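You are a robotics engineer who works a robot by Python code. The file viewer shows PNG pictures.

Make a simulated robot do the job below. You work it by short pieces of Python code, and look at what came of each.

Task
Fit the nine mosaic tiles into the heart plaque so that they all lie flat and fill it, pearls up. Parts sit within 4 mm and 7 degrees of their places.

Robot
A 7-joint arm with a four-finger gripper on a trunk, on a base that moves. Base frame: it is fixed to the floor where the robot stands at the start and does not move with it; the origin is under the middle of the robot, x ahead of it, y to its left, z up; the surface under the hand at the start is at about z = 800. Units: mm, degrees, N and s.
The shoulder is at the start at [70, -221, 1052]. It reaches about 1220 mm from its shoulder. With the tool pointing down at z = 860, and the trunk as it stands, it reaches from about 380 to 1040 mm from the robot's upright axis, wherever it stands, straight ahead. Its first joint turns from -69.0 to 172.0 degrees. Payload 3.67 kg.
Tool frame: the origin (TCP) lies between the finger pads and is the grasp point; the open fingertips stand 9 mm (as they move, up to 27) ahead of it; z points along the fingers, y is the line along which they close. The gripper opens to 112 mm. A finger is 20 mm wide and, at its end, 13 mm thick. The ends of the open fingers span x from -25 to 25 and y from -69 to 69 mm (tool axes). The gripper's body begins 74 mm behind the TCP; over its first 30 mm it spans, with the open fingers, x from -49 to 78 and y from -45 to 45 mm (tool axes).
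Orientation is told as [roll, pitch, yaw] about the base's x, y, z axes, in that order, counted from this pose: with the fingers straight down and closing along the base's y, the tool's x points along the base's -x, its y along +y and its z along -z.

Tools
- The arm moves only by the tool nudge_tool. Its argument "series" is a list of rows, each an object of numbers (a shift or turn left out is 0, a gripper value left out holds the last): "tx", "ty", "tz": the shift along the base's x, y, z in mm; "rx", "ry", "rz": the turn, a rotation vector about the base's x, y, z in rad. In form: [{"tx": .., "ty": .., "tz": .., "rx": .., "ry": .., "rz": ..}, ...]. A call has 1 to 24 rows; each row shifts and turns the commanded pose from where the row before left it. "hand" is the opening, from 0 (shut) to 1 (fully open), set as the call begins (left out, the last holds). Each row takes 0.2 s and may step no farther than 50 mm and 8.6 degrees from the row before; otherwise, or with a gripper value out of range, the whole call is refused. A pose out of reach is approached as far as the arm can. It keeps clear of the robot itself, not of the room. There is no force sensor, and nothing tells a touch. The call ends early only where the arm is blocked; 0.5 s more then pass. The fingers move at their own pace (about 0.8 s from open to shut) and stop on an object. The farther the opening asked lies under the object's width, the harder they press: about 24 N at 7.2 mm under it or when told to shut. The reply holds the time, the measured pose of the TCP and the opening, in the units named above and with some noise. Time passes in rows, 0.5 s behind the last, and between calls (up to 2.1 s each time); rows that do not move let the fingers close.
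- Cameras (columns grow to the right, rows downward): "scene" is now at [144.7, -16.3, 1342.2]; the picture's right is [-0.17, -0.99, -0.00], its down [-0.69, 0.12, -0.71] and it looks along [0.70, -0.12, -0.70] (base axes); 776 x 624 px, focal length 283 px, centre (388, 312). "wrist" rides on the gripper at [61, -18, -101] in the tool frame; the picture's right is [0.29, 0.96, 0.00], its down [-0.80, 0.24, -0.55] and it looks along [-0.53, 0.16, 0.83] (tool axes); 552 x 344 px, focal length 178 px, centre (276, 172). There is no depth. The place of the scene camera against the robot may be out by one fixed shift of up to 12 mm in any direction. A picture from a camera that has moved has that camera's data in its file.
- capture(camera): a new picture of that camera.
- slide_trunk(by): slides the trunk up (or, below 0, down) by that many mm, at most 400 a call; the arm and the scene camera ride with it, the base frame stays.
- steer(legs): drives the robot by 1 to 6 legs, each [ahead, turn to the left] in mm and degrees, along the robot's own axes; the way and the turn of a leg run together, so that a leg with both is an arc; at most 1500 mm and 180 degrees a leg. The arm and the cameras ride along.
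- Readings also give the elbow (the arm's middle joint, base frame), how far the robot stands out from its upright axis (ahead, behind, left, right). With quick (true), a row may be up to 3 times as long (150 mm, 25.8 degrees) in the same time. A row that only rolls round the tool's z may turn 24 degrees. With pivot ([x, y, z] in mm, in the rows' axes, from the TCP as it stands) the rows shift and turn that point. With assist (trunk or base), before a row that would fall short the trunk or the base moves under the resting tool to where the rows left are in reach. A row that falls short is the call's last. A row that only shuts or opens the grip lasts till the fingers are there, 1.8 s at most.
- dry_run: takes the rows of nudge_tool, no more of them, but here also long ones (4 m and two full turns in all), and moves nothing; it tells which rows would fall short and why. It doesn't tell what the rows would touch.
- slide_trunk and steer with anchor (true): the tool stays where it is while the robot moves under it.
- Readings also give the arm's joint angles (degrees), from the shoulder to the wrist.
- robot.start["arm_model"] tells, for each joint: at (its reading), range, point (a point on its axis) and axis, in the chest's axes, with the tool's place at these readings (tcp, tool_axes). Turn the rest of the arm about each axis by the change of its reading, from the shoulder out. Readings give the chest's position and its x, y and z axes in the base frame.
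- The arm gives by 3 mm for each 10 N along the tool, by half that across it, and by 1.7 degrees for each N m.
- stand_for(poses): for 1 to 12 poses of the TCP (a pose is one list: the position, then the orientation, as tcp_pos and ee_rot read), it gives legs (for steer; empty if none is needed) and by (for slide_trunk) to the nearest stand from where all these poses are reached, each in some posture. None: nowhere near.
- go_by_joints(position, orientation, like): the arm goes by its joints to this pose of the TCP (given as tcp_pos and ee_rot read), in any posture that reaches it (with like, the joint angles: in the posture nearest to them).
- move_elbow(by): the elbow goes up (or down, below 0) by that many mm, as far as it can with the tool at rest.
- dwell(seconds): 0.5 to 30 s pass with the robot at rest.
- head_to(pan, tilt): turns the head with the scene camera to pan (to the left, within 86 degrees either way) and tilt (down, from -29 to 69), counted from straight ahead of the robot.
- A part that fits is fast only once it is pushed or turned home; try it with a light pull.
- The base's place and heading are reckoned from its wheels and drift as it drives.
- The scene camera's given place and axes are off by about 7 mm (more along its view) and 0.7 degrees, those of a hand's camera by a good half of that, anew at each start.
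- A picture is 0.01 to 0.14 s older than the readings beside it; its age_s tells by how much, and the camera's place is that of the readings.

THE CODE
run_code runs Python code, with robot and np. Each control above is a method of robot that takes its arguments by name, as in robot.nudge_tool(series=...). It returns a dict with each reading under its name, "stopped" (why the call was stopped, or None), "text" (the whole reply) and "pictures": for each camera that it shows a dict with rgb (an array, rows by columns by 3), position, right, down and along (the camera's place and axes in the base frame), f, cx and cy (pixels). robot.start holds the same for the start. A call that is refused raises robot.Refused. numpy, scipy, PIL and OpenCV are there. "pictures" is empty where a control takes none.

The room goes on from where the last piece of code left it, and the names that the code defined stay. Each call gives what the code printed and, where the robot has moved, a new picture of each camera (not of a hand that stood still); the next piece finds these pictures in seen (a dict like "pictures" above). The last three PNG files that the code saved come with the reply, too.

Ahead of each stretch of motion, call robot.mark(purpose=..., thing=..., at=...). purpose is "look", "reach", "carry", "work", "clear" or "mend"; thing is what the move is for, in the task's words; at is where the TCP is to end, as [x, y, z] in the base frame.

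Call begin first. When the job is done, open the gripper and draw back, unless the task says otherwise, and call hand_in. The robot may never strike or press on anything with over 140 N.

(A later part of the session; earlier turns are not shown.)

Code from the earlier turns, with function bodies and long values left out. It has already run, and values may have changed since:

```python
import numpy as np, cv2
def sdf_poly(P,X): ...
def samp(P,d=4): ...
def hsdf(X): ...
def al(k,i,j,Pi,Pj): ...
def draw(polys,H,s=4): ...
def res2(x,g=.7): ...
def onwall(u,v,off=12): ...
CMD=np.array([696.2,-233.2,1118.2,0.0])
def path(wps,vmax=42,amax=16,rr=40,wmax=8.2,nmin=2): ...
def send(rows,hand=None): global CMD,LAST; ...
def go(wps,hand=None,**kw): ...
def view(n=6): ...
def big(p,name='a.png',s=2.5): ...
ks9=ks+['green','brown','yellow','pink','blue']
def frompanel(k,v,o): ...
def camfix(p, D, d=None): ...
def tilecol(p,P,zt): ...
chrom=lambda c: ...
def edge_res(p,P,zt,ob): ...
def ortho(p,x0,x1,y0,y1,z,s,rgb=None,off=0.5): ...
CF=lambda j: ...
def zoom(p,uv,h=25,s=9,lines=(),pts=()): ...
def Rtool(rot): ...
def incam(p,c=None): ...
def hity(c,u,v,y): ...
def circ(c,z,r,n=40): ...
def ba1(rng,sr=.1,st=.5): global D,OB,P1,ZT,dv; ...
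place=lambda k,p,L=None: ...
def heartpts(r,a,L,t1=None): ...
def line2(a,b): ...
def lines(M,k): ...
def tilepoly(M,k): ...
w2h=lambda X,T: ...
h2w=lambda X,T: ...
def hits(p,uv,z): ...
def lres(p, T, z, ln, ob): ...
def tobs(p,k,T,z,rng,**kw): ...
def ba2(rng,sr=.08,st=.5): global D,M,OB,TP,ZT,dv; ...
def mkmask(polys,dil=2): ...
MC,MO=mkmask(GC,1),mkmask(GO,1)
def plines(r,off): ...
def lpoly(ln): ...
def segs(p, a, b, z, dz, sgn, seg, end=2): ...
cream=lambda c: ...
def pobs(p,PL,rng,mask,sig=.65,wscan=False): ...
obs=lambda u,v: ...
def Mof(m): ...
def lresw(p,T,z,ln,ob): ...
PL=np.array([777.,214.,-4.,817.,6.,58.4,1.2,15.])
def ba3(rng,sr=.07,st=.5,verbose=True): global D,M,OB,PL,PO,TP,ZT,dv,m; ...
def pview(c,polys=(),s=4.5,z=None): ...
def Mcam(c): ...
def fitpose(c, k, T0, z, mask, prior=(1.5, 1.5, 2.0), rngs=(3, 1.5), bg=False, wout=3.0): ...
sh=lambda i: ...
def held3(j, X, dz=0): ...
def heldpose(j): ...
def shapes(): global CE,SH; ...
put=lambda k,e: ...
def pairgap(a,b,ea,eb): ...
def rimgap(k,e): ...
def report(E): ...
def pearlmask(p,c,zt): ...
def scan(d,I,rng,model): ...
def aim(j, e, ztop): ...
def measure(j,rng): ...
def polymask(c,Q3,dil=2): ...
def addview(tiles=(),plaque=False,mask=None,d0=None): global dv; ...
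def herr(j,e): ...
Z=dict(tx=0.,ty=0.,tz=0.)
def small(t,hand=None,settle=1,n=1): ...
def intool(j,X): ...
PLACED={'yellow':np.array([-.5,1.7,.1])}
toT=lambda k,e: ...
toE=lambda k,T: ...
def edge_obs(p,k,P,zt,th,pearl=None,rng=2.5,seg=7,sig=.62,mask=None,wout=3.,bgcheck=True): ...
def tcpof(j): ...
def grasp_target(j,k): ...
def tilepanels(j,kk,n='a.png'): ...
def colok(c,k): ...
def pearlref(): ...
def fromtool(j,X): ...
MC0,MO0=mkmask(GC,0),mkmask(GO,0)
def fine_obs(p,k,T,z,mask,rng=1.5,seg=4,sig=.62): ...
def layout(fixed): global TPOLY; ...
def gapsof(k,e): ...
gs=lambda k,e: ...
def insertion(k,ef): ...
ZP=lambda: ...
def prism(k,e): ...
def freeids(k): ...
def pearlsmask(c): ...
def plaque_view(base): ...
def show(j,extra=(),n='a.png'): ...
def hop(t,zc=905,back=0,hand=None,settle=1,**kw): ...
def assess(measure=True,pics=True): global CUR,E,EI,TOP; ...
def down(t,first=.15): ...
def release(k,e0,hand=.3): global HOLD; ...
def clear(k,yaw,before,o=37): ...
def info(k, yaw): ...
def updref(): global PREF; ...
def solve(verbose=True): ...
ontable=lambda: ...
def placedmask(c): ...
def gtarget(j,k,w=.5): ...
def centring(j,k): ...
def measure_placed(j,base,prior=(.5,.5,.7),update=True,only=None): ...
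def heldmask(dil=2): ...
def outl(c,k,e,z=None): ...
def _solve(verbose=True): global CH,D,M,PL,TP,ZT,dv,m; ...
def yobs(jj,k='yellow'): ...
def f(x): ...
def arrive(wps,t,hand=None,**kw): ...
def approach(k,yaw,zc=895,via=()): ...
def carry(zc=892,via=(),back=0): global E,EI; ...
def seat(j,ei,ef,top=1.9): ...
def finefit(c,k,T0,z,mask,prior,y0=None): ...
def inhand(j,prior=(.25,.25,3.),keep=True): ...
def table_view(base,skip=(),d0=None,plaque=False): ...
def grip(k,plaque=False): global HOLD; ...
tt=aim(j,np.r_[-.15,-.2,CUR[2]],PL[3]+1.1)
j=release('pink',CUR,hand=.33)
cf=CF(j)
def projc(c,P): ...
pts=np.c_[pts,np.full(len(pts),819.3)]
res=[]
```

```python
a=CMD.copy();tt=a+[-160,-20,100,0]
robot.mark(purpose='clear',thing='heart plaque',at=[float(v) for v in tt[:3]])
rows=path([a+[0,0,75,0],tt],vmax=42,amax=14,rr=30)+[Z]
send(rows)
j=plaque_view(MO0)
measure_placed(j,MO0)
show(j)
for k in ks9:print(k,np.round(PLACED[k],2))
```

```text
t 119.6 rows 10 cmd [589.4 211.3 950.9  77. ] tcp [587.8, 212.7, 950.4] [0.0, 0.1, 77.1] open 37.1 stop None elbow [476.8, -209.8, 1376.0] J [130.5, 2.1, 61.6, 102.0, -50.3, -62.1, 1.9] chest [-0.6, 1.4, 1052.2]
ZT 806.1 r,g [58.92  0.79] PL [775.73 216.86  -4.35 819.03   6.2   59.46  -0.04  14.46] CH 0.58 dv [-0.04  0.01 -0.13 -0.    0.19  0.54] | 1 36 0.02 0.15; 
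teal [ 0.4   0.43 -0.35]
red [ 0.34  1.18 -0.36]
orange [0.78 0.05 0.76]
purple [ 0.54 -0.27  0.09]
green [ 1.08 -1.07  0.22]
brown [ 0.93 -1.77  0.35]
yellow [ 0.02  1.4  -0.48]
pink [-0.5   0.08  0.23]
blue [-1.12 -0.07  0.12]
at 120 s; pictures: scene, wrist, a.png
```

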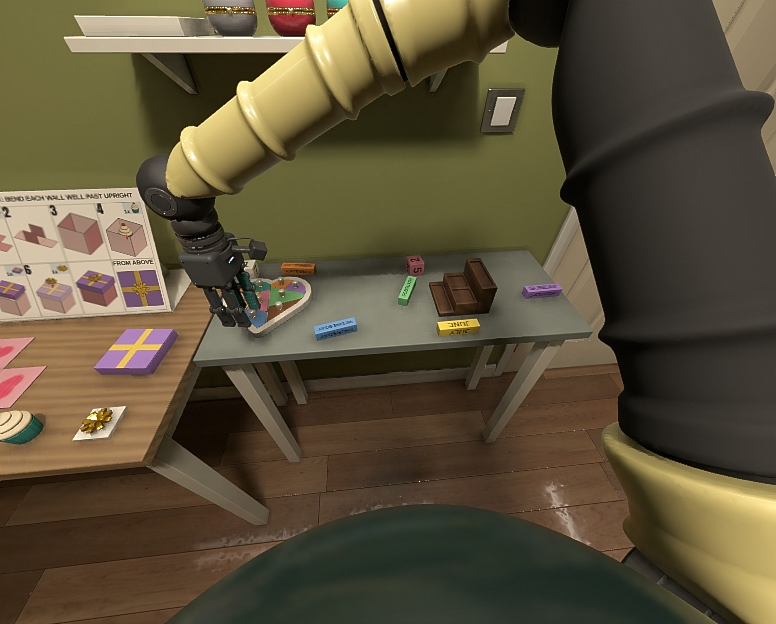

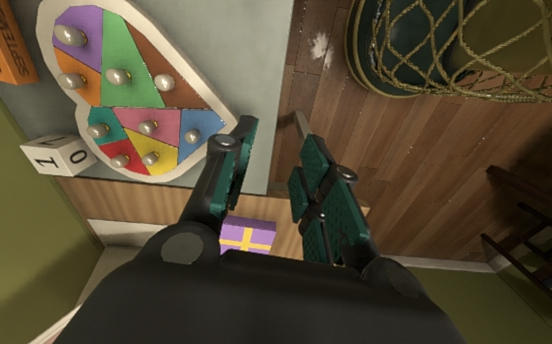

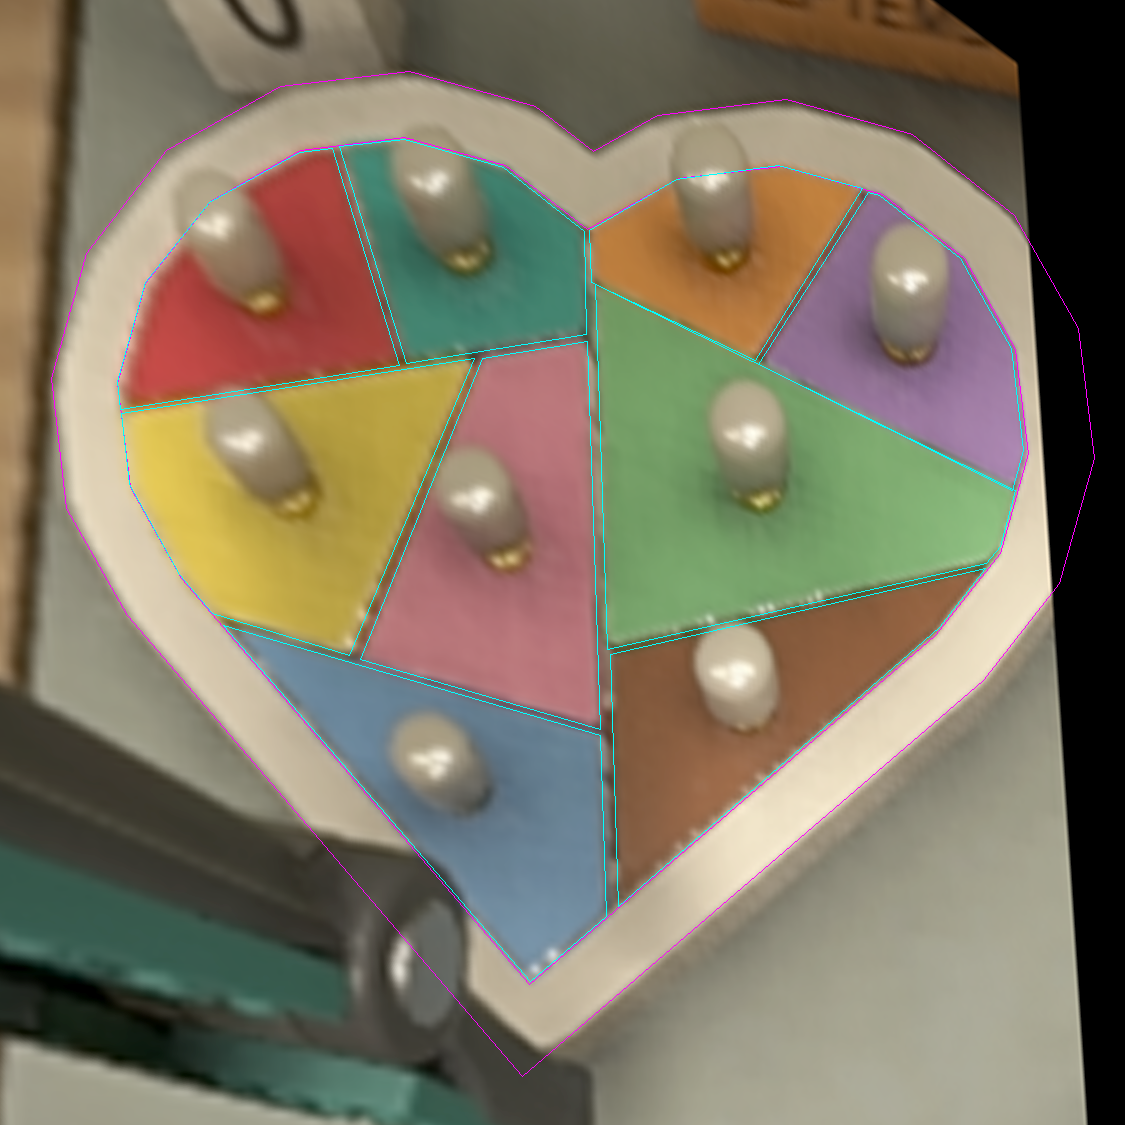

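```python
from PIL import Image
s0=robot.start['pictures']['scene']['rgb'];s1=robot.capture(camera='scene')['pictures']['scene']['rgb']
box=(0,170,620,460)
A=Image.fromarray(np.asarray(s0,np.uint8)).crop(box).resize((1240,580),Image.LANCZOS);B=Image.fromarray(np.asarray(s1,np.uint8)).crop(box).resize((1240,580),Image.LANCZOS)
im=Image.new('RGB',(1240,1160));im.paste(A,(0,0));im.paste(B,(0,580));im.save('cmp.png')
w=robot.capture(camera='wrist')['pictures']['wrist']['rgb']
Image.fromarray(np.asarray(w,np.uint8)).crop((20,0,260,200)).resize((1200,1000),Image.LANCZOS).save('fin.png')
```

```text
at 120 s; pictures: cmp.png, fin.png
```

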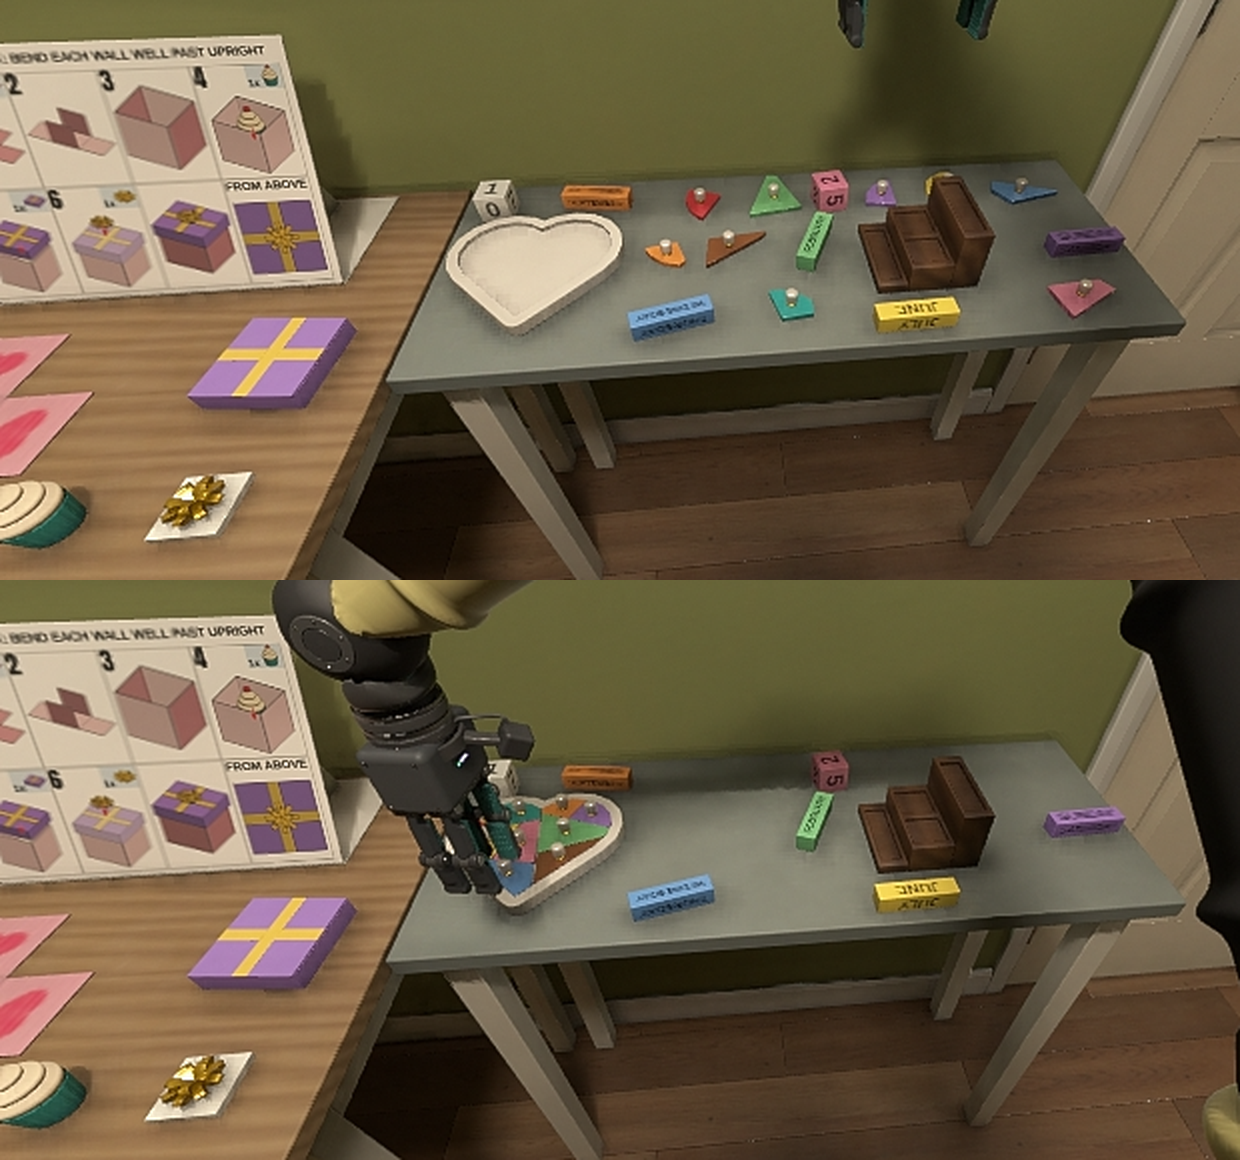

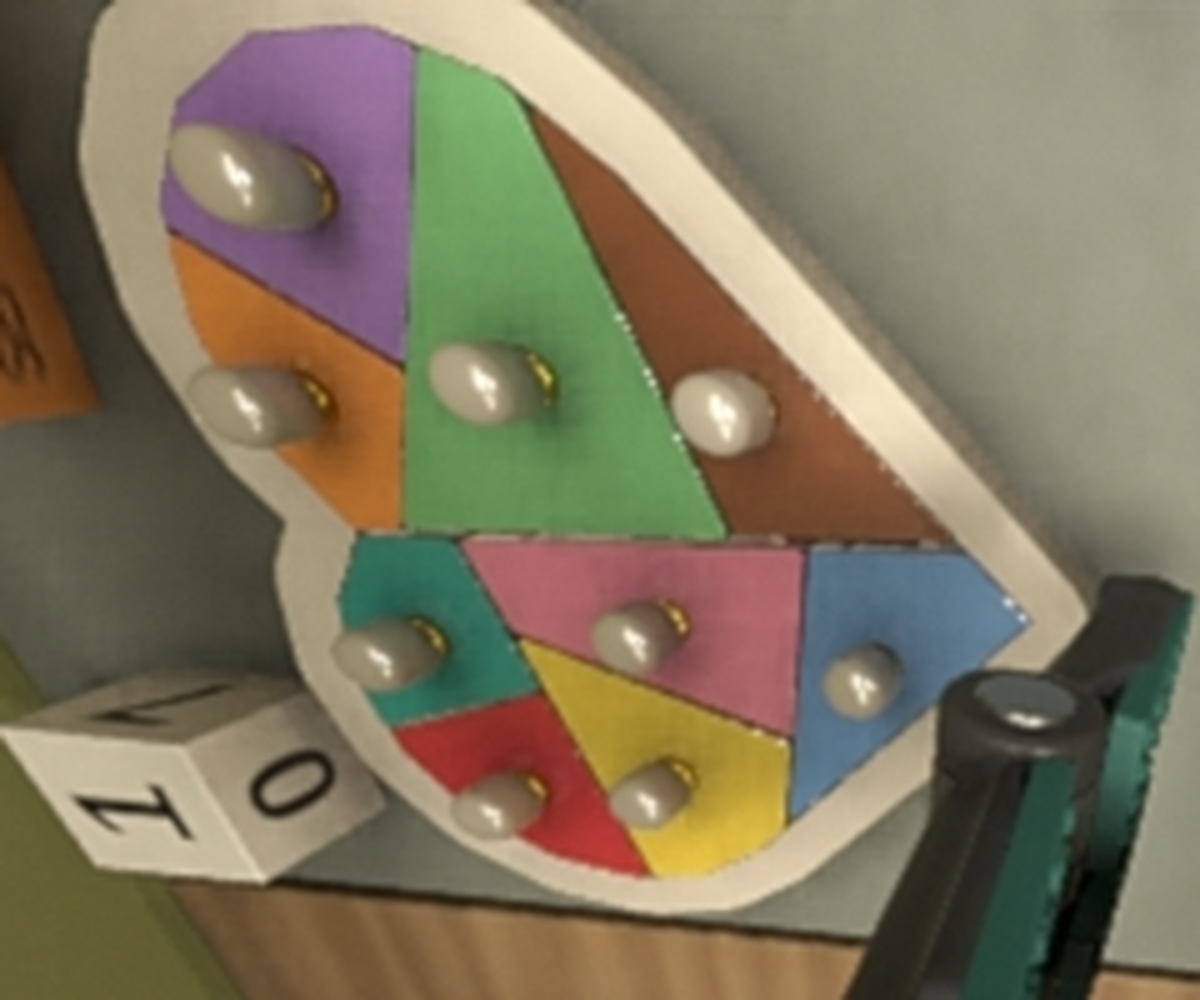

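Request:
hand_in()

```text
Handed in.
```

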